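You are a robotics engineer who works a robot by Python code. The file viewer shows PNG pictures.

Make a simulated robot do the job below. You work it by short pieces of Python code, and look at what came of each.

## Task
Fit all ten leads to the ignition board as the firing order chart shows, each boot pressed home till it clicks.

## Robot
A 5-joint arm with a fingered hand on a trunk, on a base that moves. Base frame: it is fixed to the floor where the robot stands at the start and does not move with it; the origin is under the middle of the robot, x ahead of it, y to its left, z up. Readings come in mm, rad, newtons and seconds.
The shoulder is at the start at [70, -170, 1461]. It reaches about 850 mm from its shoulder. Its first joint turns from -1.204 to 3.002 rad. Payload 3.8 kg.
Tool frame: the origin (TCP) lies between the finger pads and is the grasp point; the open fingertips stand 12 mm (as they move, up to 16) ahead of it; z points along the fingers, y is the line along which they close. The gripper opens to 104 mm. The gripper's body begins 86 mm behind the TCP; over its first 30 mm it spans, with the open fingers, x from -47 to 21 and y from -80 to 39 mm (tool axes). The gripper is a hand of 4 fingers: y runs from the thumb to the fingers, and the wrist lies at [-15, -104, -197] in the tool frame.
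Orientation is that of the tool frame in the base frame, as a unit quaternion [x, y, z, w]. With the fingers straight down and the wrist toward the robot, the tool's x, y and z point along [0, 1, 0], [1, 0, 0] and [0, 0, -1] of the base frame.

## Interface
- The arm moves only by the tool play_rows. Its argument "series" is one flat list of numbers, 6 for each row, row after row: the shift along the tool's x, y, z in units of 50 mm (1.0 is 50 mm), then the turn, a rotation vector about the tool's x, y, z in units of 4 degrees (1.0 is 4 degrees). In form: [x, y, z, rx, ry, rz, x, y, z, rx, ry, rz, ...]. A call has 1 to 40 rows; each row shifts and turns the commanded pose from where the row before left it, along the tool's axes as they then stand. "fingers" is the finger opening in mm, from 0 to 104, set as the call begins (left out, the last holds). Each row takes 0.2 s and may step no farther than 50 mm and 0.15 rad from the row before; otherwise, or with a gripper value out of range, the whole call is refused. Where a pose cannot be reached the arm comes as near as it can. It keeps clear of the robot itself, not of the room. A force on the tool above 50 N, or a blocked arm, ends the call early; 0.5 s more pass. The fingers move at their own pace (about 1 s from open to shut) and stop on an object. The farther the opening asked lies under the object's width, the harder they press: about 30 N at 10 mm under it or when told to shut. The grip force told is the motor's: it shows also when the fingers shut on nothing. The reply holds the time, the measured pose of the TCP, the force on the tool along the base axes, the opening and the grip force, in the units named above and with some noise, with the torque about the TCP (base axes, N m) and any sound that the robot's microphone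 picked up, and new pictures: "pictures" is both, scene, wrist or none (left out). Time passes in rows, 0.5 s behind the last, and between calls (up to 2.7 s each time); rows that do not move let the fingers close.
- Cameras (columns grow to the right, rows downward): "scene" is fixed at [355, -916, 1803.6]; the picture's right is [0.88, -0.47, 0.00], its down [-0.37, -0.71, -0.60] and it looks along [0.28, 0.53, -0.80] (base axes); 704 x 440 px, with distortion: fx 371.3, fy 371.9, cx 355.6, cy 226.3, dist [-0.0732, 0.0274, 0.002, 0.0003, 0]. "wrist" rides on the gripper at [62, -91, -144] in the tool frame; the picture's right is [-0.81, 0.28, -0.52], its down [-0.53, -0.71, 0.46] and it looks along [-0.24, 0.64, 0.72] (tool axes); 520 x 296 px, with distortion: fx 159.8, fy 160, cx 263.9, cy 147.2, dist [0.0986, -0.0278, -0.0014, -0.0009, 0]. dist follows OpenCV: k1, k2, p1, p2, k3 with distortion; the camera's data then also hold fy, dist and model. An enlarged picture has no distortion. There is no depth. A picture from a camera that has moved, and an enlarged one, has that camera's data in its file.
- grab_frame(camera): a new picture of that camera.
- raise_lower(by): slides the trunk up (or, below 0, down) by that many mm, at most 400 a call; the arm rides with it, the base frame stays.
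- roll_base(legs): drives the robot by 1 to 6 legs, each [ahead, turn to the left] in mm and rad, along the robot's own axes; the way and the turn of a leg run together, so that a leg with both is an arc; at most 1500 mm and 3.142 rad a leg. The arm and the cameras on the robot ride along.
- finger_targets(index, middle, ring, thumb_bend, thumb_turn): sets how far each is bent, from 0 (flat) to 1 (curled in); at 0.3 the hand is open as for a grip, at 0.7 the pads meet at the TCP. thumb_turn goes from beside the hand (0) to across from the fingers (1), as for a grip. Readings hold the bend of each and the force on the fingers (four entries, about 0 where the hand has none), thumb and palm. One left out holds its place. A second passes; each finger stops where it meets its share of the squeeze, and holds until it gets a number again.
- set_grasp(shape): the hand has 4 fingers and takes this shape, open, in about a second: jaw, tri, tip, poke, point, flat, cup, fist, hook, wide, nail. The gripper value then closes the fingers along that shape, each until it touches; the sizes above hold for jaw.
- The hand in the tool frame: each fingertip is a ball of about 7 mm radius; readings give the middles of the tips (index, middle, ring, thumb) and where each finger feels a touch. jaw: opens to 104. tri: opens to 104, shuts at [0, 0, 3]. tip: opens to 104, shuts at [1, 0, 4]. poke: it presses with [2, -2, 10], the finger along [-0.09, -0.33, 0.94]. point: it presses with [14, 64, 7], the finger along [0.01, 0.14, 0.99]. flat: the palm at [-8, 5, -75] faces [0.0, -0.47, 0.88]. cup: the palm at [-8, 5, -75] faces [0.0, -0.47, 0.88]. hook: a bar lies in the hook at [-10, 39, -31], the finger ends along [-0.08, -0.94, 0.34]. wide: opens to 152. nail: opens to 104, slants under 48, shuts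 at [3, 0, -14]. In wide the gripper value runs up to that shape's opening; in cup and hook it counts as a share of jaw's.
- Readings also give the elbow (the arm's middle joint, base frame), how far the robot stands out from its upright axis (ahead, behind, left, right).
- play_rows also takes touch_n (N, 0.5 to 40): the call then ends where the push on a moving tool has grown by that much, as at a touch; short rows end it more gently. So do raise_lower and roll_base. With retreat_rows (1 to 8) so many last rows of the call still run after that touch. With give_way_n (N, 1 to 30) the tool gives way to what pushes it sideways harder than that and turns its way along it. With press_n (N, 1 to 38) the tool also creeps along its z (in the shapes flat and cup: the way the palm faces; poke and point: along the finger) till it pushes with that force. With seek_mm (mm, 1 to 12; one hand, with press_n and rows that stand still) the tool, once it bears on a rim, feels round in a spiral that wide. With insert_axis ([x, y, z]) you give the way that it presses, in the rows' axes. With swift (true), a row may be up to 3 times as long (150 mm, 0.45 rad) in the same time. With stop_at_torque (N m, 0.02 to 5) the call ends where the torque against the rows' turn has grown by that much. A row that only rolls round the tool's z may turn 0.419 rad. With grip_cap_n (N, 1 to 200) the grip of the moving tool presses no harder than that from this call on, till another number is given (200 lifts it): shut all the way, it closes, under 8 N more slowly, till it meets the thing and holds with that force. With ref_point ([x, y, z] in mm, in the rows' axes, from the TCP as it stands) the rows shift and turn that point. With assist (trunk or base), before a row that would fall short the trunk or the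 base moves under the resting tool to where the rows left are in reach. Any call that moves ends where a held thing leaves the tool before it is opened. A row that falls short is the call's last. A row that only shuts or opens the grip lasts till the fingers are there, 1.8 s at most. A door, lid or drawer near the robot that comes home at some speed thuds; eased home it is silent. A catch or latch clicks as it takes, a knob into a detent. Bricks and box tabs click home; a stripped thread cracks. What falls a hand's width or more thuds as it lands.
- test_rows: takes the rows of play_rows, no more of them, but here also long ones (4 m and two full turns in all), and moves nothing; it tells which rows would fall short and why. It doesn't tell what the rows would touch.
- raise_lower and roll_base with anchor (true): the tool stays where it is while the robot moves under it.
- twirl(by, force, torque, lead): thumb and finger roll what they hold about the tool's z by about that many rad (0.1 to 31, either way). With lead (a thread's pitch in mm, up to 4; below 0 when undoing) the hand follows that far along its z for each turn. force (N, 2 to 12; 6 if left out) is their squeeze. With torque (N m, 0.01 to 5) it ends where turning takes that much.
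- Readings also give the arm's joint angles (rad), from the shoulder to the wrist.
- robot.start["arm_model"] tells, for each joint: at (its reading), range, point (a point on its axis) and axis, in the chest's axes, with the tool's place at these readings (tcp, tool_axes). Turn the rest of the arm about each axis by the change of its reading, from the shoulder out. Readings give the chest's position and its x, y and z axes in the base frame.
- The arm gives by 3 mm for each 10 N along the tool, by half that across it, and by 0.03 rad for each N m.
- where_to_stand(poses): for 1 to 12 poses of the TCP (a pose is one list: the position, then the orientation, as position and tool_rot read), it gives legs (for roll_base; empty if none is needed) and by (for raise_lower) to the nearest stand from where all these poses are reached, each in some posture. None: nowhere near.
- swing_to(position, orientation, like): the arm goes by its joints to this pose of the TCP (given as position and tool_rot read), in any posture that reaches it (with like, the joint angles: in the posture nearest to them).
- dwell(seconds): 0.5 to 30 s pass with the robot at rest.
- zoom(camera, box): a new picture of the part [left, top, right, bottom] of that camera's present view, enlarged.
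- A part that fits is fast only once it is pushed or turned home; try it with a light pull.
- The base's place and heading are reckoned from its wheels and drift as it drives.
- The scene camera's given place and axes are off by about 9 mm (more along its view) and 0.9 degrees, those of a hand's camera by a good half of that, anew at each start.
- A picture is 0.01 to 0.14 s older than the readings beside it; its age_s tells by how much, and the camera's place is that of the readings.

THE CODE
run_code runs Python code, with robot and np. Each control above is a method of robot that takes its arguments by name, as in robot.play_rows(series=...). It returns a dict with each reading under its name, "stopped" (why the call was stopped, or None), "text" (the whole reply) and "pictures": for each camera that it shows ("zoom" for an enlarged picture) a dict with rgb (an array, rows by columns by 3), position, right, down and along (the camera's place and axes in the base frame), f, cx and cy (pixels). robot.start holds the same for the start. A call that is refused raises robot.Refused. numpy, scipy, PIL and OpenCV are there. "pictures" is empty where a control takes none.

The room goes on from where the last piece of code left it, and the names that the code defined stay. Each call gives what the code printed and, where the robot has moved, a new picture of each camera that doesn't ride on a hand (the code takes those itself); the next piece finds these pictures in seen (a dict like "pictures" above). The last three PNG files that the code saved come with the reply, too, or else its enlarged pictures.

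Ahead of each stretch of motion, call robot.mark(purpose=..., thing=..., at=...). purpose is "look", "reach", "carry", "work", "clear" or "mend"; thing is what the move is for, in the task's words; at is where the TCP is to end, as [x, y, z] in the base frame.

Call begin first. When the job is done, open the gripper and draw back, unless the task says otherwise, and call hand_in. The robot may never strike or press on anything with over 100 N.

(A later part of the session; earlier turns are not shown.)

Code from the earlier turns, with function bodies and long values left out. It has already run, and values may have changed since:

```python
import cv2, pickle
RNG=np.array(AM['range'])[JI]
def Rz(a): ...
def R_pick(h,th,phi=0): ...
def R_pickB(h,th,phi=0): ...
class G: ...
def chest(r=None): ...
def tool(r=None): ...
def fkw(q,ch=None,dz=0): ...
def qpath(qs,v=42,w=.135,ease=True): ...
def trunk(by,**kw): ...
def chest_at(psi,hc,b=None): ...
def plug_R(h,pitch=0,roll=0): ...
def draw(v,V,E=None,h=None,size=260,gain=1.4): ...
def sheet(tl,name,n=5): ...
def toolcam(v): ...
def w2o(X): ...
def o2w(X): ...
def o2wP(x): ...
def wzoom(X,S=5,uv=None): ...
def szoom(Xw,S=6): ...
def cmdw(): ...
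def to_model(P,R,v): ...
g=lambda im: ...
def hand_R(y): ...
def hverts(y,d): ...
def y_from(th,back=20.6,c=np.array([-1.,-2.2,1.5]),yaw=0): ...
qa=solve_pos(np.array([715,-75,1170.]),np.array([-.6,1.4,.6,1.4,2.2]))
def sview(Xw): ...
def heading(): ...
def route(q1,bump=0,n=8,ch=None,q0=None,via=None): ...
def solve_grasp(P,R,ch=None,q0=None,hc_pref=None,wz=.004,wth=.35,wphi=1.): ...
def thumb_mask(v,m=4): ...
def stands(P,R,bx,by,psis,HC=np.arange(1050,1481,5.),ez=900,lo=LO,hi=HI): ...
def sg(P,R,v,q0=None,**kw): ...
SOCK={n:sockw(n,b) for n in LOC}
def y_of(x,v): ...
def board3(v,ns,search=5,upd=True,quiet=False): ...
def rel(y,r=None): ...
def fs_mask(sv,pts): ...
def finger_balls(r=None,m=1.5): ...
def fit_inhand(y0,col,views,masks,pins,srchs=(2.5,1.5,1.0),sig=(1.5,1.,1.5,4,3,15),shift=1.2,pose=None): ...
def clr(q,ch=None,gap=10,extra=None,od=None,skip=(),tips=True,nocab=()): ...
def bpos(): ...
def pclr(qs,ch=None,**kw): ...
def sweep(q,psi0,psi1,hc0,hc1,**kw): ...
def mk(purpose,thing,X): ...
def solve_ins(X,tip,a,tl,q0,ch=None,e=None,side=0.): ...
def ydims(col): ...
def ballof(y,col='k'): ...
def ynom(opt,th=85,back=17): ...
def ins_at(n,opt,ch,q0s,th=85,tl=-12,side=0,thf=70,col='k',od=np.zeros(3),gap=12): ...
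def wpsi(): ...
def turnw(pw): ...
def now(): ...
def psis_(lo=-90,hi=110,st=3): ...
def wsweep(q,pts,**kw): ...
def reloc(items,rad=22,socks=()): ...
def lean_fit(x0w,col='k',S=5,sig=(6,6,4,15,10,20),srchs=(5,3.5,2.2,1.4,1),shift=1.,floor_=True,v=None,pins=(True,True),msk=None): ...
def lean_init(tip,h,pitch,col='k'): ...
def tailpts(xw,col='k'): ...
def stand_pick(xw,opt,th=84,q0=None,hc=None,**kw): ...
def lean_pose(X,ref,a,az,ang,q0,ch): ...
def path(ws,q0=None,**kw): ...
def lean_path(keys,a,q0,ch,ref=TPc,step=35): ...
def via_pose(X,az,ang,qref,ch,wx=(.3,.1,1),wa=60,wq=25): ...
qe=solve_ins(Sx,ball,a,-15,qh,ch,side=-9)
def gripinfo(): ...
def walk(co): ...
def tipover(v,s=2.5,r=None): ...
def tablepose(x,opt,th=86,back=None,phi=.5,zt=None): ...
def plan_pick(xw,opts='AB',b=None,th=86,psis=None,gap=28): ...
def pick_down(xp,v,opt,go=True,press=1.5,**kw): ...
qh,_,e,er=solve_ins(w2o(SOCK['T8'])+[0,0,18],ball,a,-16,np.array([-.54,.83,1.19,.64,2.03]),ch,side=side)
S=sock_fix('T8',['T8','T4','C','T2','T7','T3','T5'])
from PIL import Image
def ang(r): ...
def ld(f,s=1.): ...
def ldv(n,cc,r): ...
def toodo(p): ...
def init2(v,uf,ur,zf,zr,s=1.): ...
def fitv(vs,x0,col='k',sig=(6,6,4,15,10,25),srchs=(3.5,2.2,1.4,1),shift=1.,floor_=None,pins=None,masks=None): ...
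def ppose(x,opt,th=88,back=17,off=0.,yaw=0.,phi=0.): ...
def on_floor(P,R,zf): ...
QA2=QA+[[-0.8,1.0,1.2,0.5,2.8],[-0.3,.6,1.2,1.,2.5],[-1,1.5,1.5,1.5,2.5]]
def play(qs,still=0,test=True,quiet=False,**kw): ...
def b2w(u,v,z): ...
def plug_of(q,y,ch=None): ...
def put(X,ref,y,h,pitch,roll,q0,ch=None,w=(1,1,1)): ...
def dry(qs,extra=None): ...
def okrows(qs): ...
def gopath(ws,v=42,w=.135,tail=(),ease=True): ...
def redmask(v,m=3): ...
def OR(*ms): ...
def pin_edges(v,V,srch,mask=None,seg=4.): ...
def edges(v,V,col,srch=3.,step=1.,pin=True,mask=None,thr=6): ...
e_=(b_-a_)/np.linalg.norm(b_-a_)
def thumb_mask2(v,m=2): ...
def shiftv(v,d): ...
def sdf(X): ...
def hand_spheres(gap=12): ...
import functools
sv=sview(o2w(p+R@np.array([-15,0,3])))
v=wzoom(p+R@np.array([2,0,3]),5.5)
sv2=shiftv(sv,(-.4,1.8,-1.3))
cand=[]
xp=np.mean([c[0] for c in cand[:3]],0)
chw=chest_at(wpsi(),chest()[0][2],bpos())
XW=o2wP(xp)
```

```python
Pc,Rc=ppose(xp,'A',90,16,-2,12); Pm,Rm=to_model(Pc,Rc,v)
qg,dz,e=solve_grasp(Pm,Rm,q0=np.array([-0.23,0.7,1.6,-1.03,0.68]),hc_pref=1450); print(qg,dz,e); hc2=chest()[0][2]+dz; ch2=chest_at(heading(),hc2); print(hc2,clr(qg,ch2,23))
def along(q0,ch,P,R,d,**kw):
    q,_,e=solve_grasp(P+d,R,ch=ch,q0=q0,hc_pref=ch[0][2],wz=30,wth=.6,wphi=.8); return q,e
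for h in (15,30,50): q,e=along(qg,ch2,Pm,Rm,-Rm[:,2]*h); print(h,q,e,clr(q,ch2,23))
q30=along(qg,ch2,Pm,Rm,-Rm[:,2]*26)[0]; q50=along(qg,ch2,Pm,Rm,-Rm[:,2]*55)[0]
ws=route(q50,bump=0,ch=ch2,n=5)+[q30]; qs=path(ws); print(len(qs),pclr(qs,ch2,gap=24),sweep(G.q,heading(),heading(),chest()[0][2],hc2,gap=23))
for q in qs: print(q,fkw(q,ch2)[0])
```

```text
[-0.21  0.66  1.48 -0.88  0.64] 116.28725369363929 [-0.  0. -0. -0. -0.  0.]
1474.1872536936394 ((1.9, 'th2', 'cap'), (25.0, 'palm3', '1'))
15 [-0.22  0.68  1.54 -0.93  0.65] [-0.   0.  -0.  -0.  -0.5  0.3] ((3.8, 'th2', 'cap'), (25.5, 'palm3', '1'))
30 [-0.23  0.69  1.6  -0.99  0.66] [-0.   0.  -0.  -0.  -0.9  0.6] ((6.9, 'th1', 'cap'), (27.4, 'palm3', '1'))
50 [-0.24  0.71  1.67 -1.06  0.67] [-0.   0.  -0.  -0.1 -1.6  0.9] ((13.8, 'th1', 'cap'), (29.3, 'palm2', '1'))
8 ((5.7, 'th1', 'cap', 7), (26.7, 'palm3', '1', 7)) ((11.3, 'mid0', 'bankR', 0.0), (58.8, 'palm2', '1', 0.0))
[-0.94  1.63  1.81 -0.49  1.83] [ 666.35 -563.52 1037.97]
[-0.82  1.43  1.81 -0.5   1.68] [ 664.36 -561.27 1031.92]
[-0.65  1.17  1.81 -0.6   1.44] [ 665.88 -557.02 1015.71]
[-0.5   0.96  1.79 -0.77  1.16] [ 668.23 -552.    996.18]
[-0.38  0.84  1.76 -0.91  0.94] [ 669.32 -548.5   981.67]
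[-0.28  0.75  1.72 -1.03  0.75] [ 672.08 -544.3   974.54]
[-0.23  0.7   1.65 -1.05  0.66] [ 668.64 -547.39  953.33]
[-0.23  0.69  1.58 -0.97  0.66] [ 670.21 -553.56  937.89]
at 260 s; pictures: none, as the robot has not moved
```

```python
for th,yaw,phi,sh_ in ((86,10,3,3),(86,6,3,3),(84,10,3,3),(86,10,0,3),(86,10,-3,3),(88,8,6,3),(86,12,6,3),(84,14,3,3)):
    Pc,Rc=ppose(xp,'A',th,16,-2,yaw,phi); Pc=Pc+sh_*Rc[:,1]; Pm,Rm=to_model(Pc,Rc,v)
    q,dz,e=solve_grasp(Pm,Rm,q0=np.array([-0.23,0.7,1.6,-1.03,0.68]),hc_pref=1400); hc=chest()[0][2]+dz; ch=chest_at(heading(),hc)
    yy=np.r_[Rc.T@(xp[:3]-Pc),th,0,0]; 
    k_=ins_at('c8','A',chest_at(wpsi(),hc,bpos()),[[-0.31,1,.62,1.3,2.42]],th=th,tl=-14,thf=72)
    print(th,yaw,phi,q,'hc %.0f'%hc,'roll',plug_of(q,yy,ch)[5].round(1),clr(q,ch,23)[0],(k_['e'],k_['q'],k_['q2']) if k_ else None)
for hc in (1380,1400,1420,1440):
  for thf in (70,76):
    k_=ins_at('c8','A',chest_at(wpsi(),hc,bpos()),[[-0.31,1,.62,1.3,2.42]],th=87,tl=thf-87,thf=thf); print(hc,thf,(k_['e'],k_['q'],k_['q2']) if k_ else None)
```

```text
86 10 3 [-0.28  0.8   1.75 -1.12  0.74] hc 1395 roll 3.0 (-0.3, 'th2', 'cap') (76, array([-0.37,  0.94,  0.74,  1.02,  2.27]), array([-0.31,  0.88,  0.64,  1.03,  2.23]))
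86 6 3 [-0.26  0.8   1.78 -1.21  0.78] hc 1384 roll 3.0 (-0.8, 'th2', 'cap') (78, array([-0.39,  0.97,  0.76,  1.04,  2.28]), array([-0.33,  0.9 ,  0.67,  1.04,  2.25]))
84 10 3 [-0.28  0.82  1.81 -1.19  0.73] hc 1377 roll 3.0 (-1.4, 'th2', 'cap') (80, array([-0.42,  1.01,  0.8 ,  1.03,  2.28]), array([-0.35,  0.92,  0.68,  1.05,  2.26]))
86 10 0 [-0.22  0.73  1.65 -1.1   0.67] hc 1422 roll -0.0 (1.4, 'th2', 'cap') (71, array([-0.32,  0.87,  0.68,  0.99,  2.23]), array([-0.24,  0.81,  0.55,  1.02,  2.19]))
86 10 -3 [-0.16  0.67  1.54 -1.08  0.6 ] hc 1447 roll -3.0 (3.3, 'th2', 'cap') (67, array([-0.25,  0.81,  0.6 ,  0.98,  2.18]), array([-0.16,  0.74,  0.41,  1.03,  2.14]))
88 8 6 [-0.33  0.86  1.82 -1.12  0.86] hc 1378 roll 6.0 (-1.2, 'th2', 'cap') (78, array([-0.37,  0.96,  0.73,  1.08,  2.3 ]), array([-0.34,  0.92,  0.68,  1.05,  2.26]))
86 12 6 [-0.36  0.89  1.84 -1.1   0.82] hc 1371 roll 6.0 (-1.5, 'th2', 'cap') (80, array([-0.41,  1.  ,  0.78,  1.07,  2.3 ]), array([-0.36,  0.93,  0.69,  1.06,  2.27]))
84 14 3 [-0.3   0.82  1.78 -1.11  0.7 ] hc 1387 roll 3.0 (-0.8, 'th2', 'cap') (78, array([-0.41,  0.98,  0.79,  1.01,  2.27]), array([-0.33,  0.89,  0.66,  1.04,  2.24]))
1380 70 (79, array([-0.42,  1.  ,  0.81,  1.01,  2.28]), array([-0.37,  0.93,  0.71,  1.01,  2.25]))
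1380 76 (77, array([-0.34,  0.94,  0.69,  1.12,  2.31]), array([-0.28,  0.88,  0.59,  1.12,  2.27]))
1400 70 (76, array([-0.39,  0.94,  0.78,  0.98,  2.25]), array([-0.33,  0.88,  0.67,  0.99,  2.22]))
1400 76 (74, array([-0.3 ,  0.89,  0.64,  1.1 ,  2.28]), array([-0.23,  0.83,  0.52,  1.11,  2.24]))
1420 70 (72, array([-0.35,  0.89,  0.74,  0.95,  2.22]), array([-0.28,  0.83,  0.61,  0.97,  2.18]))
1420 76 (70, array([-0.26,  0.84,  0.58,  1.08,  2.25]), array([-0.17,  0.78,  0.43,  1.11,  2.2 ]))
1440 70 (69, array([-0.3 ,  0.84,  0.68,  0.93,  2.19]), array([-0.23,  0.78,  0.53,  0.97,  2.15]))
1440 76 None
at 260 s; pictures: none, as the robot has not moved
```

```python
def gpose(xp,v,opt,th,back,off,yaw=0,phi=0,sh=0):
    Pc,Rc=ppose(xp,opt,th,back,off,yaw,phi); return to_model(Pc+sh*Rc[:,1],Rc,v)
Pm,Rm=gpose(xp,v,'A',86,16,-2,11,1,3)
qg,dz,e=solve_grasp(Pm,Rm,q0=np.array([-0.23,0.7,1.6,-1.03,0.68]),hc_pref=1416); print(qg,dz,e)
trunk(dz); ch2=chest()
qg,e=along(qg,ch2,Pm,Rm,np.zeros(3)); q20=along(qg,ch2,Pm,Rm,-Rm[:,2]*20+Rm[:,1]*2)[0]; q50=along(qg,ch2,Pm,Rm,-Rm[:,2]*45+Rm[:,1]*6)[0]
qs=gopath(route(q50,bump=4,n=4)+[q20]); print(len(qs),pclr(qs,gap=27)); assert pclr(qs,gap=27)[0][0]>2
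play(qs,fingers=27,test=False); print(G.q-q20)
p,R=tool(); sv=sview(o2w(xp[:3])); v=wzoom(xp[:3]+[0,12,-4],5)
Bd,xb=board3(wzoom(w2o(SOCK['T8']+[0,-30,0]),1.8),['T8','T4','c8','c6','T3'],search=6,upd=False)
sv2=shiftv(sv,-xb[:3])
xp2=fitv([v,sv2],xp,sig=(3,3,3,6,6,15),masks=[OR(thumb_mask(v,-8),redmask(v)),fs_mask(sv2,finger_balls(m=-1))],pins=[False,True],shift=1.,srchs=(3,2,1.4,.9)); sheet(G.tl,'a.png')
```

```text
[-0.24  0.75  1.68 -1.09  0.68] 58.4365117427195 [-0.  0. -0. -0. -0.  0.]
t 261.4 stop None pos [ 665.8 -559.7  981.4] F [-0.1, 0.7, -0.4] M [0.01, 0.01, 0.0] gap 24.8 grip 0.1 hc 1418.1 psi 28.1 
9 ((4.3, 'th2', 'cap', 8), (14.9, 'palm3', '1', 8))
t 263.6 stop None pos [ 674.1 -555.1  929.1] F [1.2, -0.1, 0.5] M [0.0, -0.06, -0.01] gap 28.3 grip 0.1 hc 1417.9 psi 28.1 
[ 0.   -0.   -0.01  0.    0.  ]
board [-0.7 -2.9 -0.1  0.2 -0.1  0.8] [('T8', 8600, 0.0), ('c8', 1828, 0.2)]
fit [ 666.71 -575.34  914.38 -103.35  -20.94    0.57] sd [0.4 0.4 0.5 0.4 0.6 1.4] shift [-1.13 -0.83 -0.76] [57, 102] 0.2
at 264 s; pictures: scene, a.png
```

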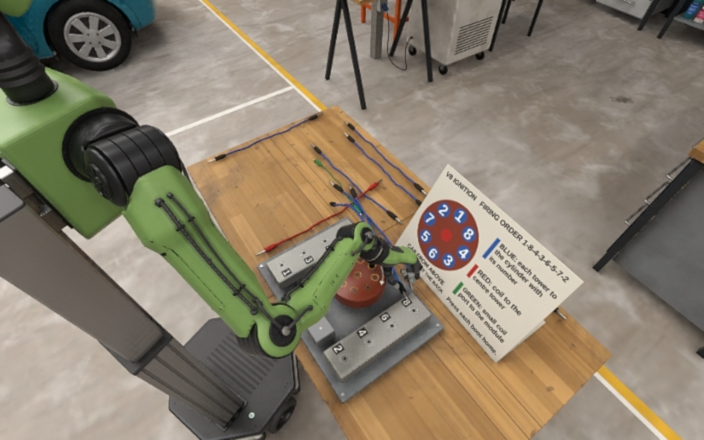

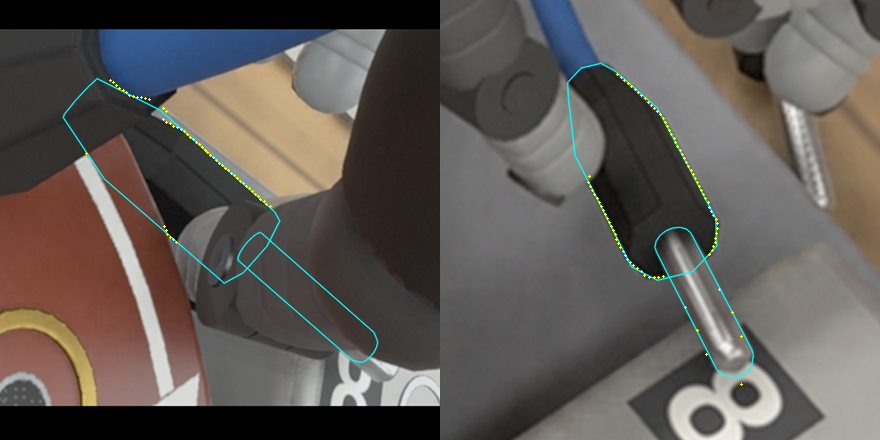

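```python
xp3=xp+[-.6,-1.1,-1.4,0,0,0]
Pm,Rm=gpose(xp3,v,'A',86,16,-2,11,1,3); qg,e=along(G.q,chest(),Pm,Rm,np.zeros(3)); print(e)
play(qpath([qg],v=8),test=False); print(G.last['finger forces'],G.last['fingertips'],G.last.get('touch'))
p,R=tool(); sv=sview(o2w(xp[:3])); v=wzoom(p+R@np.array([0,0,3]),5.5); sv2=shiftv(sv,-xb[:3])
Image.fromarray(np.hstack([cv2.resize(g(v['rgb']),(900,512)),cv2.resize(g(sv['rgb']),(816,512))])).save('b.png')
xp2=fitv([v,sv2],xp3,sig=(3,3,3,4,4,10),masks=[OR(thumb_mask(v,-8),redmask(v)),fs_mask(sv2,finger_balls(m=-1))],pins=[False,True],shift=1.,srchs=(2.5,2,1.4,.9)); sheet(G.tl,'a.png'); y=y_of(xp2,v); print(y); rel(y)
```

```text
[ 0.  -0.   0.   0.   0.2 -0.1]
t 265.3 stop None pos [ 672.6 -560.7  914.4] F [0.4, -0.6, -0.8] M [0.0, -0.03, 0.0] gap 28.3 grip 0.1 hc 1417.9 psi 28.1 
[0.1, 0.0, 0.0, 0.0, 0.0, 0.0] [[8.3, 20.4, 3.8], [-9.0, 20.6, 3.6], [-25.0, -7.0, -56.0], [0.5, -22.1, 2.8]] None
fit [ 665.47 -577.38  918.77 -103.35  -21.24   -2.37] sd [0.4 0.5 0.6 0.3 0.5 1.8] shift [-1.51 -0.38 -0.72] [40, 91] 0.18
[-18.96  -5.64   2.99  89.25 -12.19   0.  ]
   index back 32.1 boot outward by -1.1 side 19.3
   middle back 15.3 boot outward by -0.7 side 23.0
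   thumb back 15.6 boot outward by -0.1 side -19.7
at 265 s; pictures: scene, b.png, a.png
```

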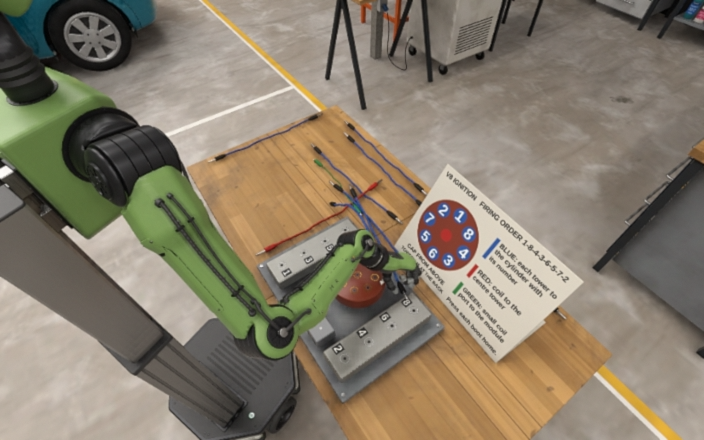

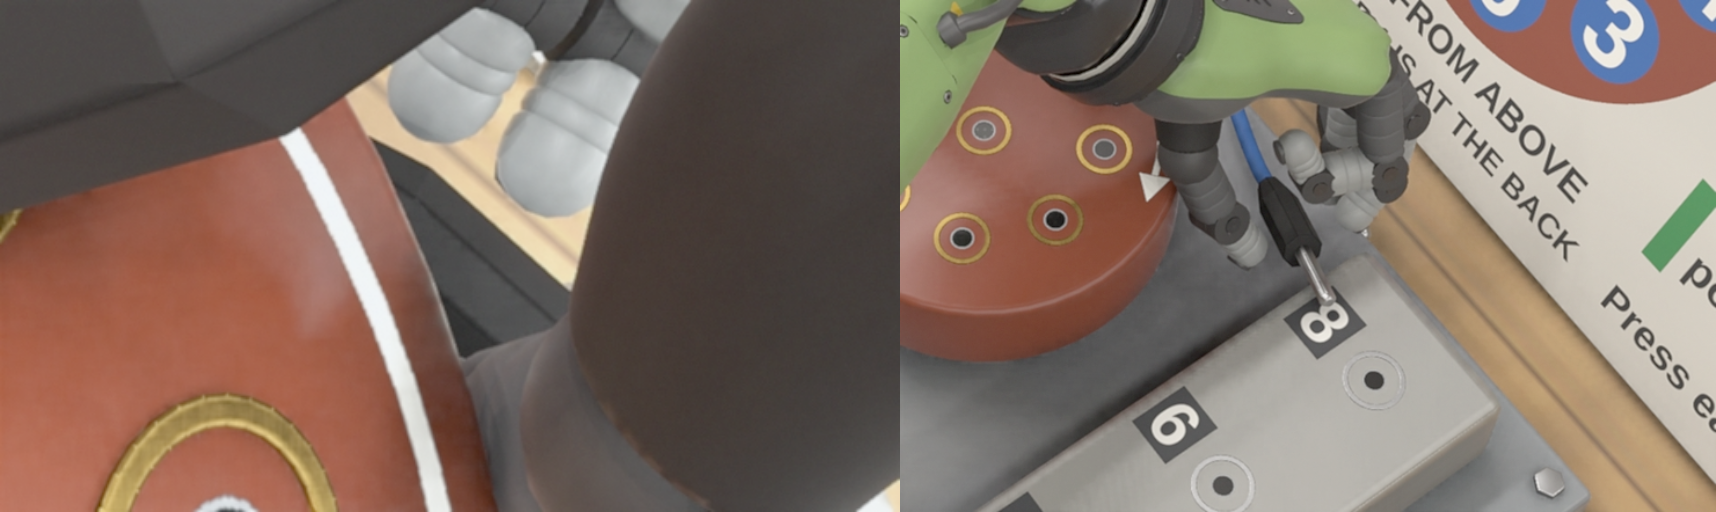

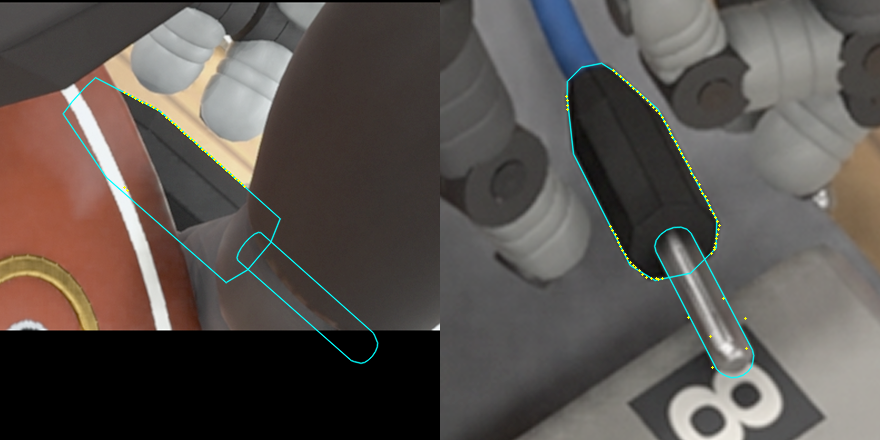

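```python
pm,Rm_=cmdw(); q,e=along(G.q,chest(),pm,Rm_,Rm_@np.array([-2.2,0,.6])); play([q],test=False,quiet=True)
play([q],still=1,fingers=0,grip_cap_n=22,test=False); print(G.last['finger forces'],G.last['fingertips'],G.last.get('touch'))
gripinfo(); y=ynom('A',88,17); a=hand_R(y)[:,0]; bl,_=ballof(y)
S=w2o(SOCK['c8'])+xb[:3]
qe,_,e_,er=solve_ins(S+[0,0,22],bl,a,-14,np.array([-.35,.89,.72,.97,2.23])); print(qe,e_,er)
# carry: up off the bank first, then swing the pin down over the socket
qa=along(G.q,chest(),*cmdw(),np.array([3,-6,28.]))[0]
for t in (.3,.5,.7):
    q=G.q+(qe-G.q)*t; print(t,q,fkw(q)[0],plug_of(q,y))
ws=[qa]+route(qe,bump=16,n=5,q0=qa); qs=gopath(ws,v=30,w=.12); ex=[[*bl,3.2],[*(y[:3]-a*5),7.5]]
print(len(qs),pclr(qs[1:],extra=ex,gap=12))
for q in qs: print(q,fkw(q)[0].round(),plug_of(q,y)[3:].round(),clr(q,extra=ex,gap=12))
```

```text
t 266.8 stop None pos [ 673.  -562.2  914.2] F [0.6, -0.3, 0.0] M [-0.01, -0.01, 0.01] gap 13.3 grip 3.6 hc 1417.9 psi 28.1 {'touch': [[10.3, 8.8, 3.2], [-7.9, 6.1, 2.7], None, [-0.8, -8.9, 1.6]]}
[0.7, 1.0, 0.0, 0.0, 1.5, 0.1] [[8.2, 14.5, 3.4], [-9.2, 12.3, 4.0], [-25.0, -7.0, -56.0], [0.2, -14.9, 3.0]] [[10.3, 8.8, 3.2], [-7.9, 6.1, 2.7], None, [-0.8, -8.9, 1.6]]
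     [0.7, 1.0, 0.0, 0.0, 1.5, 0.1] [[10.3, 8.8, 3.2], [-7.9, 6.1, 2.7], None, [-0.8, -8.9, 1.6]]
Traceback (most recent call last):
  File "code210", line 4, in <module>
    gripinfo(); y=ynom('A',88,17); a=hand_R(y)[:,0]; bl,_=ballof(y)
    ~~~~~~~~^^
  File "code145", line 3, in gripinfo
    r=G.last; print('    ',r['finger forces'],r.get('touch')); assert r['finger_gap']>4 and r['finger forces'][4]>2,'grip lost'
                                                                      ^^^^^^^^^^^^^^^^^^^^^^^^^^^^^^^^^^^^^^^^^^^^^
AssertionError: grip lost
at 267 s; pictures: scene
```

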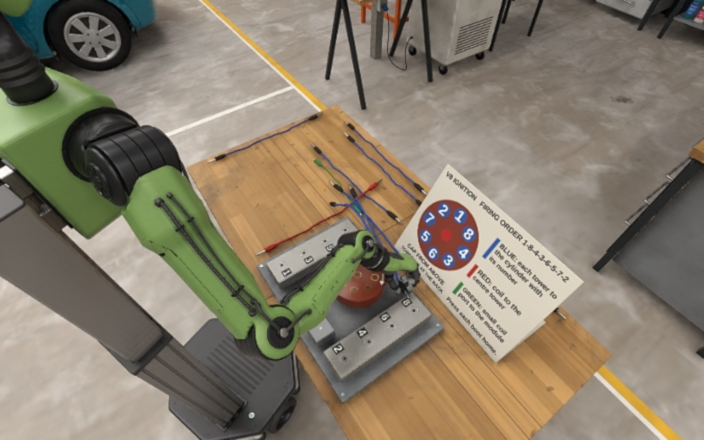

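```python
y=ynom('A',88,17); a=hand_R(y)[:,0]; bl,_=ballof(y)
S=w2o(SOCK['c8'])+xb[:3]
qe,_,e_,er=solve_ins(S+[0,0,20],bl,a,-14,np.array([-.35,.89,.72,.97,2.23])); print(qe,e_,er)
qa=along(G.q,chest(),*cmdw(),np.array([5,-8,26.]))[0]
ws=[qa]+route(qe,bump=14,n=5,q0=qa); qs=gopath(ws,v=30,w=.125); ex=[[*bl,3.2],[*(y[:3]-a*5),7.5]]
print(len(qs),pclr(qs[1:],extra=ex,gap=12))
for q in qs: print(q,fkw(q)[0].round(),plug_of(q,y)[3:].round(),clr(q,extra=ex,gap=12))
```

```text
[-0.33  0.91  0.68  1.06  2.27] 74.15370087221392 3.891819044810063e-06
19 ((16.6, 'plug', 'bankR', 17), (32.0, 'cam', '1', 0))
[-0.25  0.77  1.71 -1.12  0.69] [ 674. -565.  927.] [-91. -22.   1.] ((4.4, 'plug', 'bankR'), (20.4, 'palm3', '1'))
[-0.29  0.84  1.74 -1.11  0.75] [ 680. -577.  946.] [-91. -23.   4.] ((17.4, 'th0', 'bankR'), (32.0, 'cam', '1'))
[-0.41  0.94  1.76 -0.94  0.92] [ 681. -584.  949.] [-89. -19.   8.] ((18.0, 'th0', 'bankR'), (46.6, 'cam', '1'))
[-0.49  1.02  1.76 -0.77  1.04] [ 683. -579.  952.] [-86. -14.  11.] ((20.8, 'th0', 'bankR'), (60.2, 'cam', '1'))
[-0.58  1.12  1.71 -0.56  1.16] [ 685. -583.  953.] [-81.  -9.  12.] ((20.9, 'th0', 'bankR'), (76.2, 'cam', '1'))
[-0.64  1.19  1.63 -0.34  1.28] [ 686. -590.  952.] [-76.  -4.  12.] ((20.1, 'th0', 'bankR'), (95.4, 'cam', '1'))
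[-0.66  1.21  1.55 -0.16  1.36] [ 687. -588.  953.] [-74.   2.  12.] ((20.3, 'th0', 'bankR'), (104.5, 'th3', '1'))
[-0.65  1.21  1.48 -0.    1.44] [ 686. -585.  955.] [-73.   9.  14.] ((21.1, 'plug', 'bankR'), (107.9, 'th3', '1'))
[-0.64  1.19  1.4   0.16  1.51] [ 685. -586.  958.] [-73.  16.  15.] ((19.0, 'plug', 'bankR'), (110.9, 'th1', '1'))
[-0.62  1.17  1.31  0.32  1.58] [ 683. -590.  962.] [-72.  23.  16.] ((18.2, 'plug', 'bankR'), (114.0, 'th1', '1'))
[-0.6   1.15  1.22  0.47  1.66] [ 680. -598.  967.] [-73.  30.  17.] ((18.5, 'plug', 'bankR'), (117.9, 'idx0', '1'))
[-0.57  1.12  1.13  0.59  1.74] [ 676. -605.  971.] [-74.  36.  18.] ((19.1, 'plug', 'bankR'), (122.7, 'idx0', '1'))
[-0.54  1.09  1.06  0.68  1.83] [ 673. -609.  975.] [-76.  43.  18.] ((19.0, 'plug', 'bankR'), (124.5, 'th0', '1'))
[-0.5   1.06  0.99  0.76  1.91] [ 671. -612.  977.] [-79.  49.  18.] ((18.4, 'plug', 'bankR'), (125.3, 'th0', '1'))
[-0.47  1.02  0.93  0.83  1.99] [ 669. -615.  980.] [-82.  56.  17.] ((17.9, 'plug', 'bankR'), (126.9, 'th0', '1'))
[-0.43  0.99  0.85  0.91  2.08] [ 667. -620.  982.] [-86.  62.  15.] ((17.6, 'plug', 'bankR'), (129.4, 'th0', '1'))
[-0.39  0.96  0.78  0.98  2.16] [ 665. -624.  983.] [-92.  68.  11.] ((17.3, 'plug', 'bankR'), (131.9, 'th0', '1'))
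[-0.35  0.93  0.72  1.03  2.24] [ 663. -627.  983.] [-100.   73.    5.] ((16.9, 'plug', 'bankR'), (133.8, 'th0', '1'))
[-0.33  0.91  0.68  1.06  2.27] [ 662. -628.  983.] [-106.   76.    0.] ((16.6, 'plug', 'bankR'), (134.7, 'th0', '1'))
at 267 s; pictures: scene
```

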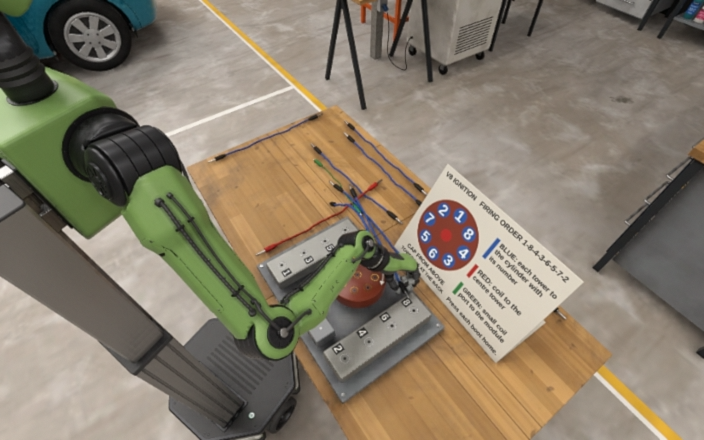

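```python
mk('carry','blue lead to cylinder 8',o2w(fkw(qe)[0]))
play(qs,test=False); print(G.last['finger forces'],G.last['fingertips'],G.last.get('touch'))
p,R=tool(); v=wzoom(p+R@np.array([0,0,3]),6); sv=sview(o2w(p+R@np.array([-28,0,3]))); vb=wzoom(w2o(np.mean([SOCK[k_] for k_ in ('c8','c6','T8')],0)),2)
Image.fromarray(np.vstack([np.hstack([cv2.resize(g(v['rgb']),(900,512)),cv2.resize(g(sv['rgb']),(816,512))]),np.hstack([cv2.resize(g(vb['rgb']),(900,512)),np.zeros((512,816,3),np.uint8)])])).save('a.png')
```

```text
t 270.9 stop None pos [ 661.7 -627.8  982.4] F [0.1, 0.8, 0.3] M [-0.04, 0.02, 0.03] gap 12.0 grip 22.0 hc 1417.9 psi 28.1 {'touch': [[8.8, 10.4, 2.5], [-6.7, 7.2, 1.0], None, [-0.5, -6.9, 0.7]]}
[8.1, 10.7, 0.0, 0.1, 19.0, 0.0] [[7.9, 13.7, 3.1], [-8.1, 11.1, 2.9], [-25.1, -4.2, -64.8], [0.4, -12.2, 1.7]] [[8.8, 10.4, 2.5], [-6.7, 7.2, 1.0], None, [-0.5, -6.9, 0.7]]
at 271 s; pictures: scene, a.png
```

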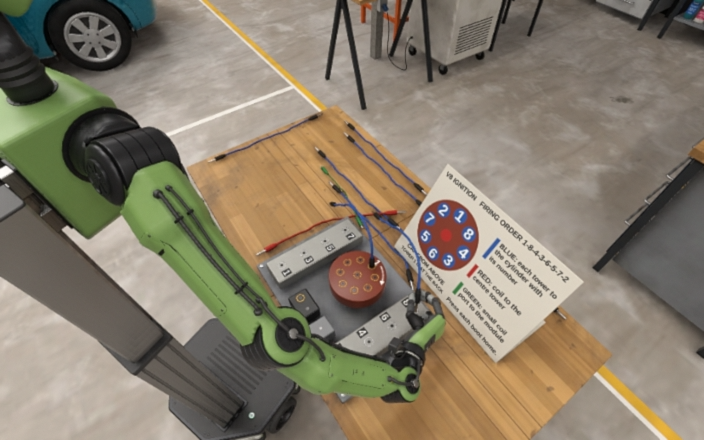

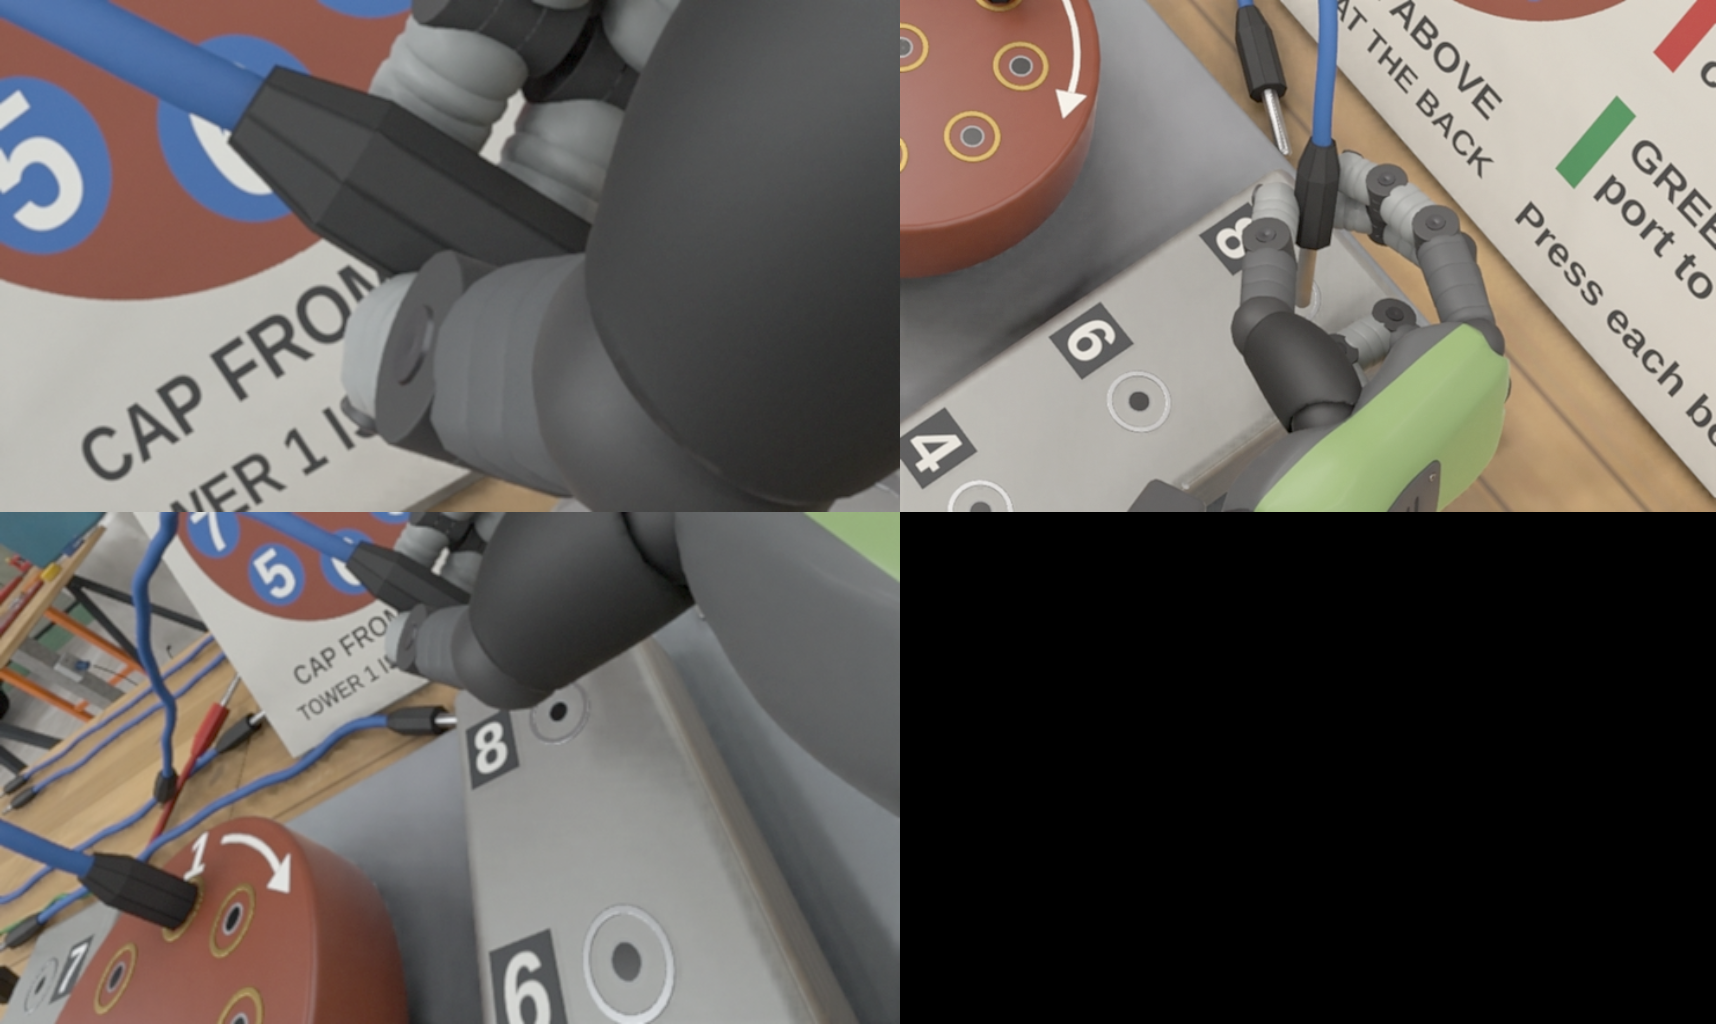

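```python
Bd,xb=board3(vb,['c8','c6','T8','T2','T4','c7'],search=6,upd=False)
sv2=shiftv(sv,-xb[:3]); best=[]
for th0 in (86,94):
  for z0 in (0,2.5):
    y1,sh,n,res=fit_inhand(y_from(th0,17,np.array([0,-.5,z0]),yaw=-5),'k',[v,sv2],[thumb_mask(v,-10),fs_mask(sv2,finger_balls(m=-2)[:12])],(False,True),sig=(3,1.5,3,8,6,30),srchs=(2,1.4,.9),shift=1.); print(y1,sh,n,res); best.append((res-.002*sum(n),y1,G.tl))
res,y,tl=min(best,key=lambda b:b[0]); rel(y); sheet(tl,'a.png')
pc,Rc=toolcam(vb); pm,Rm=cmdw(); S=pm+Rm@(Rc.T@(Bd['c8']-pc)); ball,a=ballof(y); print('ball-S',pm+Rm@ball-S,Rm@a)
```

```text
board [-0.2  0.2  0.6 -0.6 -0.1  1.1] [('c8', 3181, 0.0), ('c6', 7749, 0.0), ('T8', 2632, 0.0), ('T2', 1147, 0.4), ('c7', 929, 0.3)]
[-13.08  -1.3   -3.55  98.09  -6.4   21.73] [0.33 0.4  0.26] [100, 113] 0.18
[-13.14  -1.04  -3.26  98.56  -6.58  20.71] [0.01 0.1  0.11] [99, 113] 0.18
[-13.03  -1.43  -3.73  97.98  -6.34  22.09] [0.39 0.44 0.32] [100, 114] 0.2
[-15.07  -0.61  -2.07 101.11  -7.58  23.18] [-0.09  0.03  0.03] [31, 131] 0.25
   index back 23.2 boot outward by -3.6 side 12.4
   middle back 7.2 boot outward by -5.7 side 11.6
   thumb back 12.8 boot outward by -3.3 side -12.3
ball-S [ -5.79 -11.3   27.05] [-0.22 -0.36 -0.91]
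at 271 s; pictures: a.png
```

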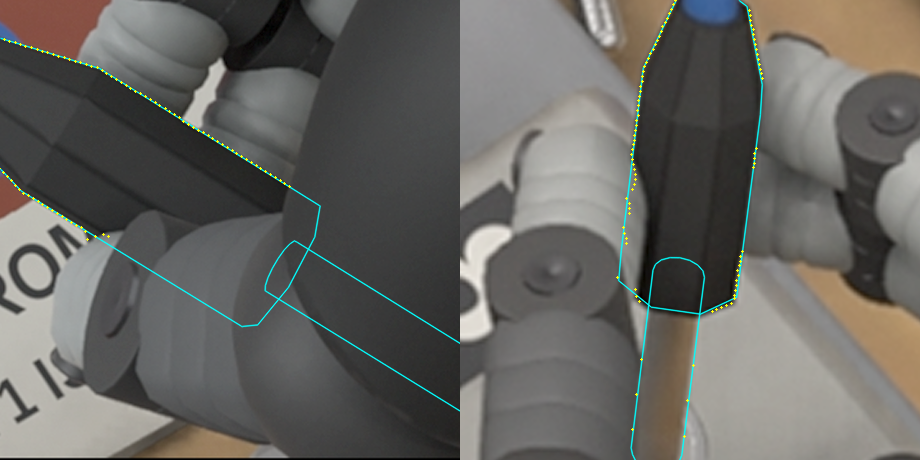

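```python
TL=-20
q1,_,e1,er=solve_ins(S+[0,0,13],ball,a,TL,G.q); q2,_,e2,er2=solve_ins(S+[0,0,5.5],ball,a,TL,q1); print(q2,e2,er2,clr(q2))
qs=qpath([q1,q2],v=14,w=.06,ease=False); assert okrows(qs)
play(qs,test=False); print(G.last['finger forces'],G.last['fingertips'],G.last.get('touch'))
p,R=tool(); v=wzoom(p+R@np.array([3,0,3]),6); sv=sview(o2w(p+R@np.array([-22,0,0]))); vb=wzoom(w2o(np.mean([SOCK[k_] for k_ in ('c8','c6','T8')],0)),2)
Bd,xb=board3(vb,['c6','T8','T2','T4','c7'],search=3,upd=False); sv2=shiftv(sv,-xb[:3])
y,sh,n,res=fit_inhand(y,'k',[v,sv2],[thumb_mask(v,-10),fs_mask(sv2,finger_balls(m=-1)[:12])],(False,True),sig=(2,1.5,2,5,4,20),srchs=(2,1.4,.9),shift=1.); print(y,sh,n,res); rel(y)
pc,Rc=toolcam(vb); pm,Rm=cmdw(); S=pm+Rm@(Rc.T@(Bd['c8']-pc)); ball,a=ballof(y); print('ball-S',pm+Rm@ball-S,Rm@a)
sheet(G.tl+[draw(sv2,np.vstack([hverts(y,ydims('k'))@Rc.T+pc+sh]),size=460,h=130)],'a.png')
```

```text
[-0.12  0.78  0.4   1.25  2.1 ] 75.24754964963617 2.746389271557348e-06 ((16.6, 'ring2', 'bankR'), (126.7, 'th0', '1'))
t 275.9 stop None pos [ 662.4 -619.5  962.9] F [-0.3, 0.4, 0.0] M [-0.04, 0.02, 0.01] gap 3.9 grip 15.0 hc 1417.9 psi 28.1 {'touch': [[11.0, 14.2, -13.9], [-6.9, 12.5, -17.0], [-29.8, 9.8, -32.2], None]}
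[2.2, 0.7, 0.8, 0.1, 0.0, 0.0] [[8.7, 8.6, 3.3], [-8.5, -1.3, 0.7], [-25.6, -4.4, -64.6], [2.5, 1.5, -1.0]] [[11.0, 14.2, -13.9], [-6.9, 12.5, -17.0], [-29.8, 9.8, -32.2], None]
board [ 0.4  0.1  1.  -0.2 -0.3  1.7] [('c6', 7342, 0.0), ('T8', 2278, 0.1)]
[-13.39  -1.27  -4.67  98.97 -10.24  20.09] [-0.28  0.22  0.03] [47, 39] 1.06
   index back 24.4 boot outward by -4.4 side 5.5
   middle back 5.6 boot outward by -4.5 side -1.0
   thumb back 16.5 boot outward by -1.1 side -0.2
ball-S [-2.96 -1.63  5.98] [-0.16 -0.32 -0.93]
at 276 s; pictures: scene, a.png
```

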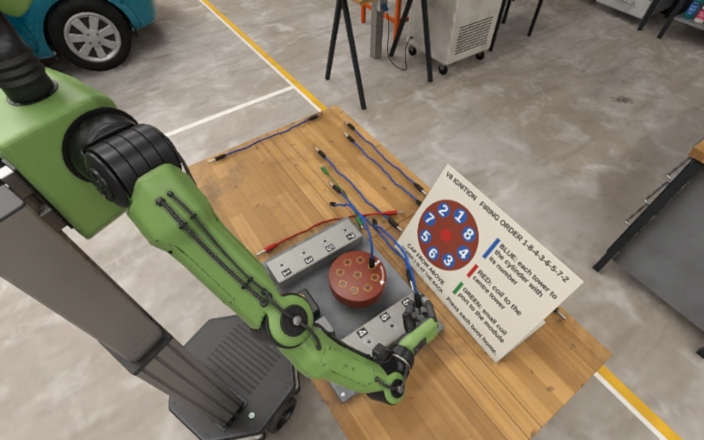

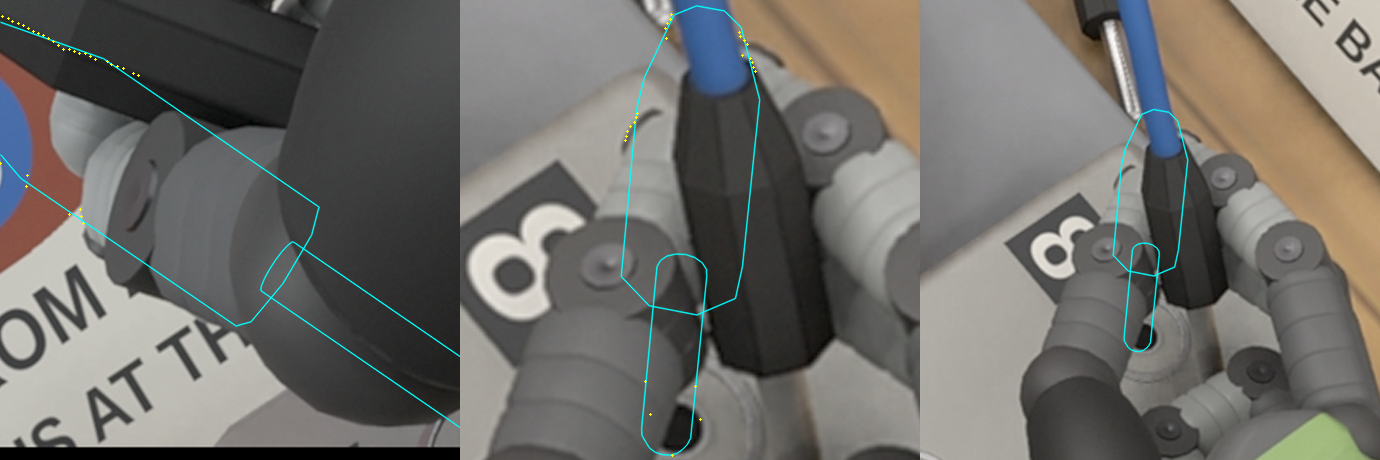

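```python
p,R=tool(); v=wzoom(p+R@np.array([0,3,-12]),4); sv=sview(o2w(p+R@np.array([-15,5,-20]))); sv2=shiftv(sv,-xb[:3]); best=[]
for th0 in (110,122):
  for z0 in (-17,-21):
    y1,sh,n,res=fit_inhand(y_from(th0,15,np.array([0,7,z0]),yaw=-8),'k',[v,sv2],[thumb_mask(v,-10),fs_mask(sv2,finger_balls(m=-4)[:1])],(False,True),sig=(4,3,4,10,8,30),srchs=(3,2,1.4,.9),shift=1.); print(y1,sh,n,res); best.append((res-.002*sum(n),y1,G.tl))
res,yc,tl=min(best,key=lambda b:b[0]); sheet(tl,'a.png'); print(plug_of(G.q,yc))
s3=szoom(np.array([760,-330,900.]),4); Image.fromarray(cv2.resize(g(s3['rgb']),None,fx=2,fy=2,interpolation=cv2.INTER_CUBIC)).save('b.png')
```

```text
[ -5.92   6.33 -22.66 106.76   1.95  -2.83] [0.49 0.2  0.38] [93, 154] 0.16
[ -5.81   6.12 -22.99 107.06   1.82  -3.16] [0.65 0.23 0.46] [100, 158] 0.16
[ -6.68   7.88 -28.45 124.77   1.05  -7.17] [-0.87  1.06  0.02] [84, 147] 0.53
[ -4.52   6.73 -28.05 120.76   0.9   -4.33] [-0.25  0.24 -0.  ] [91, 152] 0.38
[ 659.78 -643.72  963.16  -91.85   59.14   17.21]
at 276 s; pictures: a.png, b.png
```

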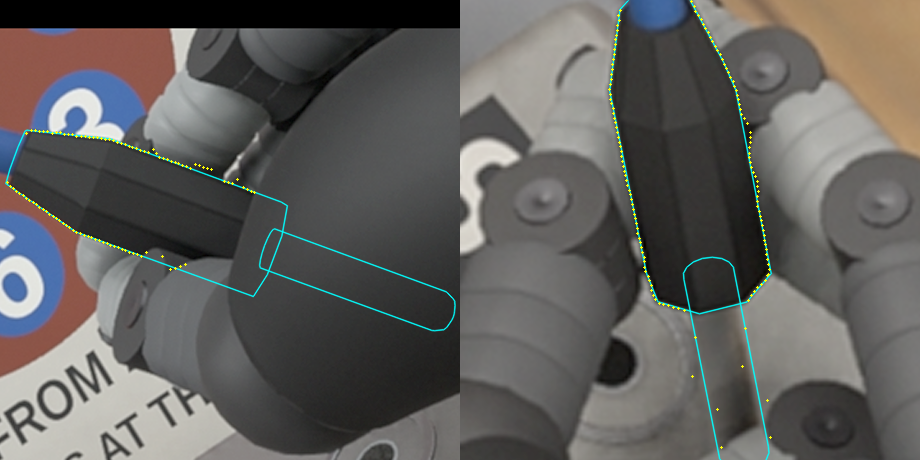

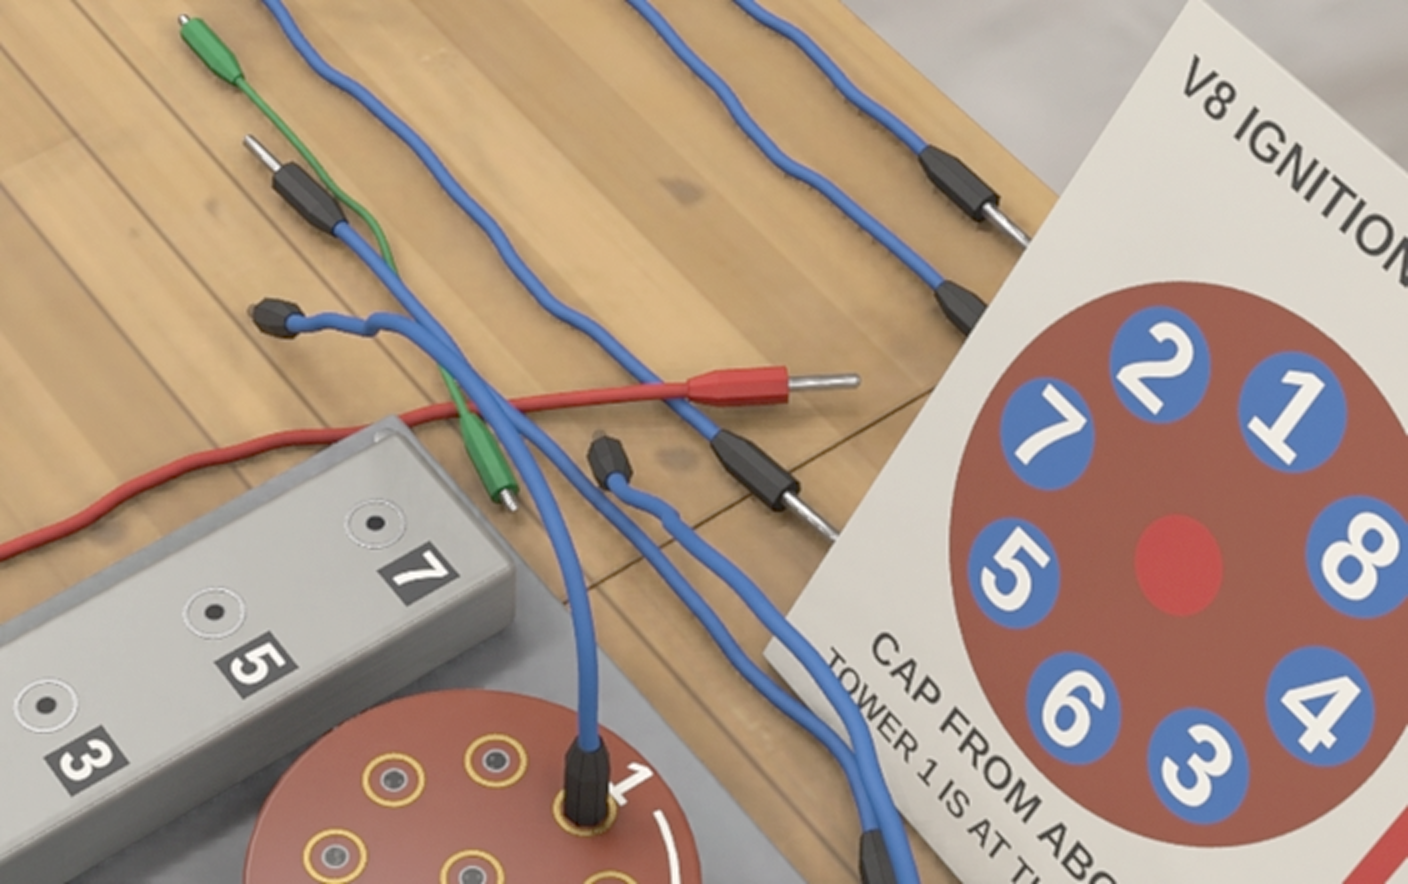

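```python
hand_spheres_tri=hand_spheres if 'hand_spheres_tri' not in globals() else hand_spheres_tri
G.shape='tri'
@functools.lru_cache(None)
def HS_(gap,shape):
    if shape=='tri': return hand_spheres_tri(gap)
    h=gap/2-5.; S=[]
    def chain(n,pts,m=2):
        for i,(a,b) in enumerate(zip(pts[:-1],pts[1:])):
            for t in np.arange(m)/m: S.append((n+str(i),*(np.array(a)*(1-t)+np.array(b)*t)))
        S.append((n+str(len(pts)-1),*pts[-1]))
    chain('idx',[(1.8,12+h,-14,6.8),(3,25+h,-13,7.8),(6,39+h*.6,-28,8.8),(11,30,-58,11.5)])
    chain('mid',[(-9,-4,-46,7),(-9,7,-33,8),(-10,20,-32,8.5),(-10.5,33,-31,9),(-11,31,-60,11.5)],1)
    chain('ring',[(-25.4,-7,-55,7),(-26,2,-40,8),(-28,18,-38,9),(-30,33,-37,9),(-33,27,-64,12)],1)
    chain('th',[(1.4,-13.5-h,-15,7),(1,-29-h*.9,-15,9),(-1,-30-h*.45,-37,11),(-3,-31.5,-58,17)])
    S+=[('palm',-13,8,-86,32),('palm2',-13,-25,-106,33),('palm3',-15,-50,-128,36),('flange',-15,-71,-153,42),('wrist',-15,-104,-197,47),('cam',66,-99,-152,19),('stalk',38,-98,-165,12)]
    return [s[0] for s in S],np.array([s[1:4] for s in S],float),np.array([s[4] for s in S],float)
def HS(gap): return HS_(gap,G.shape)
def hand_spheres(gap=12): return HS(gap)
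NP=np.array([1.6,-.5,-14.4])
def npose(x,opt,th=90,back=20,off=1.5,yaw=0.,phi=0.):
    A=plug_R(x[3],x[4],0); R=Rz(np.radians(yaw))@A@Rz(np.radians(x[3])).T@(R_pick(x[3],th,phi) if opt=='A' else R_pickB(x[3],th,phi))
    return x[:3]-back*A[:,0]-R@(NP+[0,0,off]),R
def ynom(opt,th=88,back=20): return y_from(th if opt=='A' else -th,back,c=NP+[0,0,3.5])
G.shape='nail'
for u in (70,90):
  for pt in (0,8):
    XW=np.r_[b2w(u,-242,923),-105,pt,0]; P,R=npose(XW,'A',88); print(u,pt)
    for ps,hc,q,E in stands(P,R,*bpos(),psis_(5,45,6),lo=RNG[:,0]+.08,hi=RNG[:,1]-.08):
        ch=chest_at(ps,hc,bpos()); k_=ins_at('c8','A',ch,[[-0.31,1,.62,1.3,2.42]],th=90,tl=-16,thf=74)
        print('  psi %.0f hc %.0f'%(ps,hc),q,clr(q,ch,25,od=np.zeros(3))[0],(k_['e'],k_['q2'],k_['hard']) if k_ else None)
G.shape='tri'
```

```text
70 0
  psi 34 hc 1423 [-0.98  1.3   1.4  -0.34  1.99] (12.5, 'th1', 'bankR') None
  psi 40 hc 1469 [-0.86  1.07  1.2  -0.25  1.83] (12.4, 'th1', 'bankR') None
70 8
  psi 10 hc 1303 [-1.02  1.99  1.65 -0.28  2.41] (13.5, 'th1', 'bankR') (56, array([-0.31,  0.91,  1.46,  0.24,  2.28]), (12.9, 'ring3', 'bankR'))
  psi 16 hc 1333 [-1.01  1.78  1.61 -0.29  2.29] (13.7, 'th1', 'bankR') (66, array([-0.34,  0.93,  1.21,  0.55,  2.29]), (12.7, 'ring3', 'bankR'))
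  psi 28 hc 1402 [-0.94  1.37  1.43 -0.22  2.04] (13.8, 'th1', 'bankR') (74, array([-0.27,  0.83,  0.62,  1.02,  2.22]), (12.7, 'ring3', 'bankR'))
  psi 34 hc 1443 [-0.86  1.17  1.26 -0.14  1.91] (13.6, 'th1', 'bankR') None
90 0
  psi 34 hc 1406 [-1.04  1.4   1.4  -0.33  2.11] (12.6, 'th1', 'bankR') None
  psi 40 hc 1441 [-0.95  1.19  1.25 -0.26  1.97] (12.4, 'th1', 'bankR') None
90 8
  psi 10 hc 1293 [-1.04  2.05  1.61 -0.24  2.48] (13.5, 'th1', 'bankR') (57, array([-0.32,  0.94,  1.48,  0.25,  2.31]), (12.9, 'ring3', 'bankR'))
  psi 16 hc 1322 [-1.03  1.86  1.57 -0.25  2.37] (13.6, 'th1', 'bankR') (68, array([-0.36,  0.96,  1.23,  0.57,  2.31]), (12.7, 'ring3', 'bankR'))
  psi 28 hc 1385 [-0.97  1.46  1.42 -0.21  2.14] (13.7, 'th1', 'bankR') (77, array([-0.31,  0.87,  0.67,  1.03,  2.25]), (12.7, 'ring3', 'bankR'))
  psi 34 hc 1422 [-0.91  1.26  1.28 -0.15  2.02] (13.7, 'th1', 'bankR') None
  psi 40 hc 1462 [-0.82  1.08  1.09 -0.05  1.9 ] (13.6, 'th1', 'bankR') None
at 276 s; pictures: none, as the robot has not moved
```

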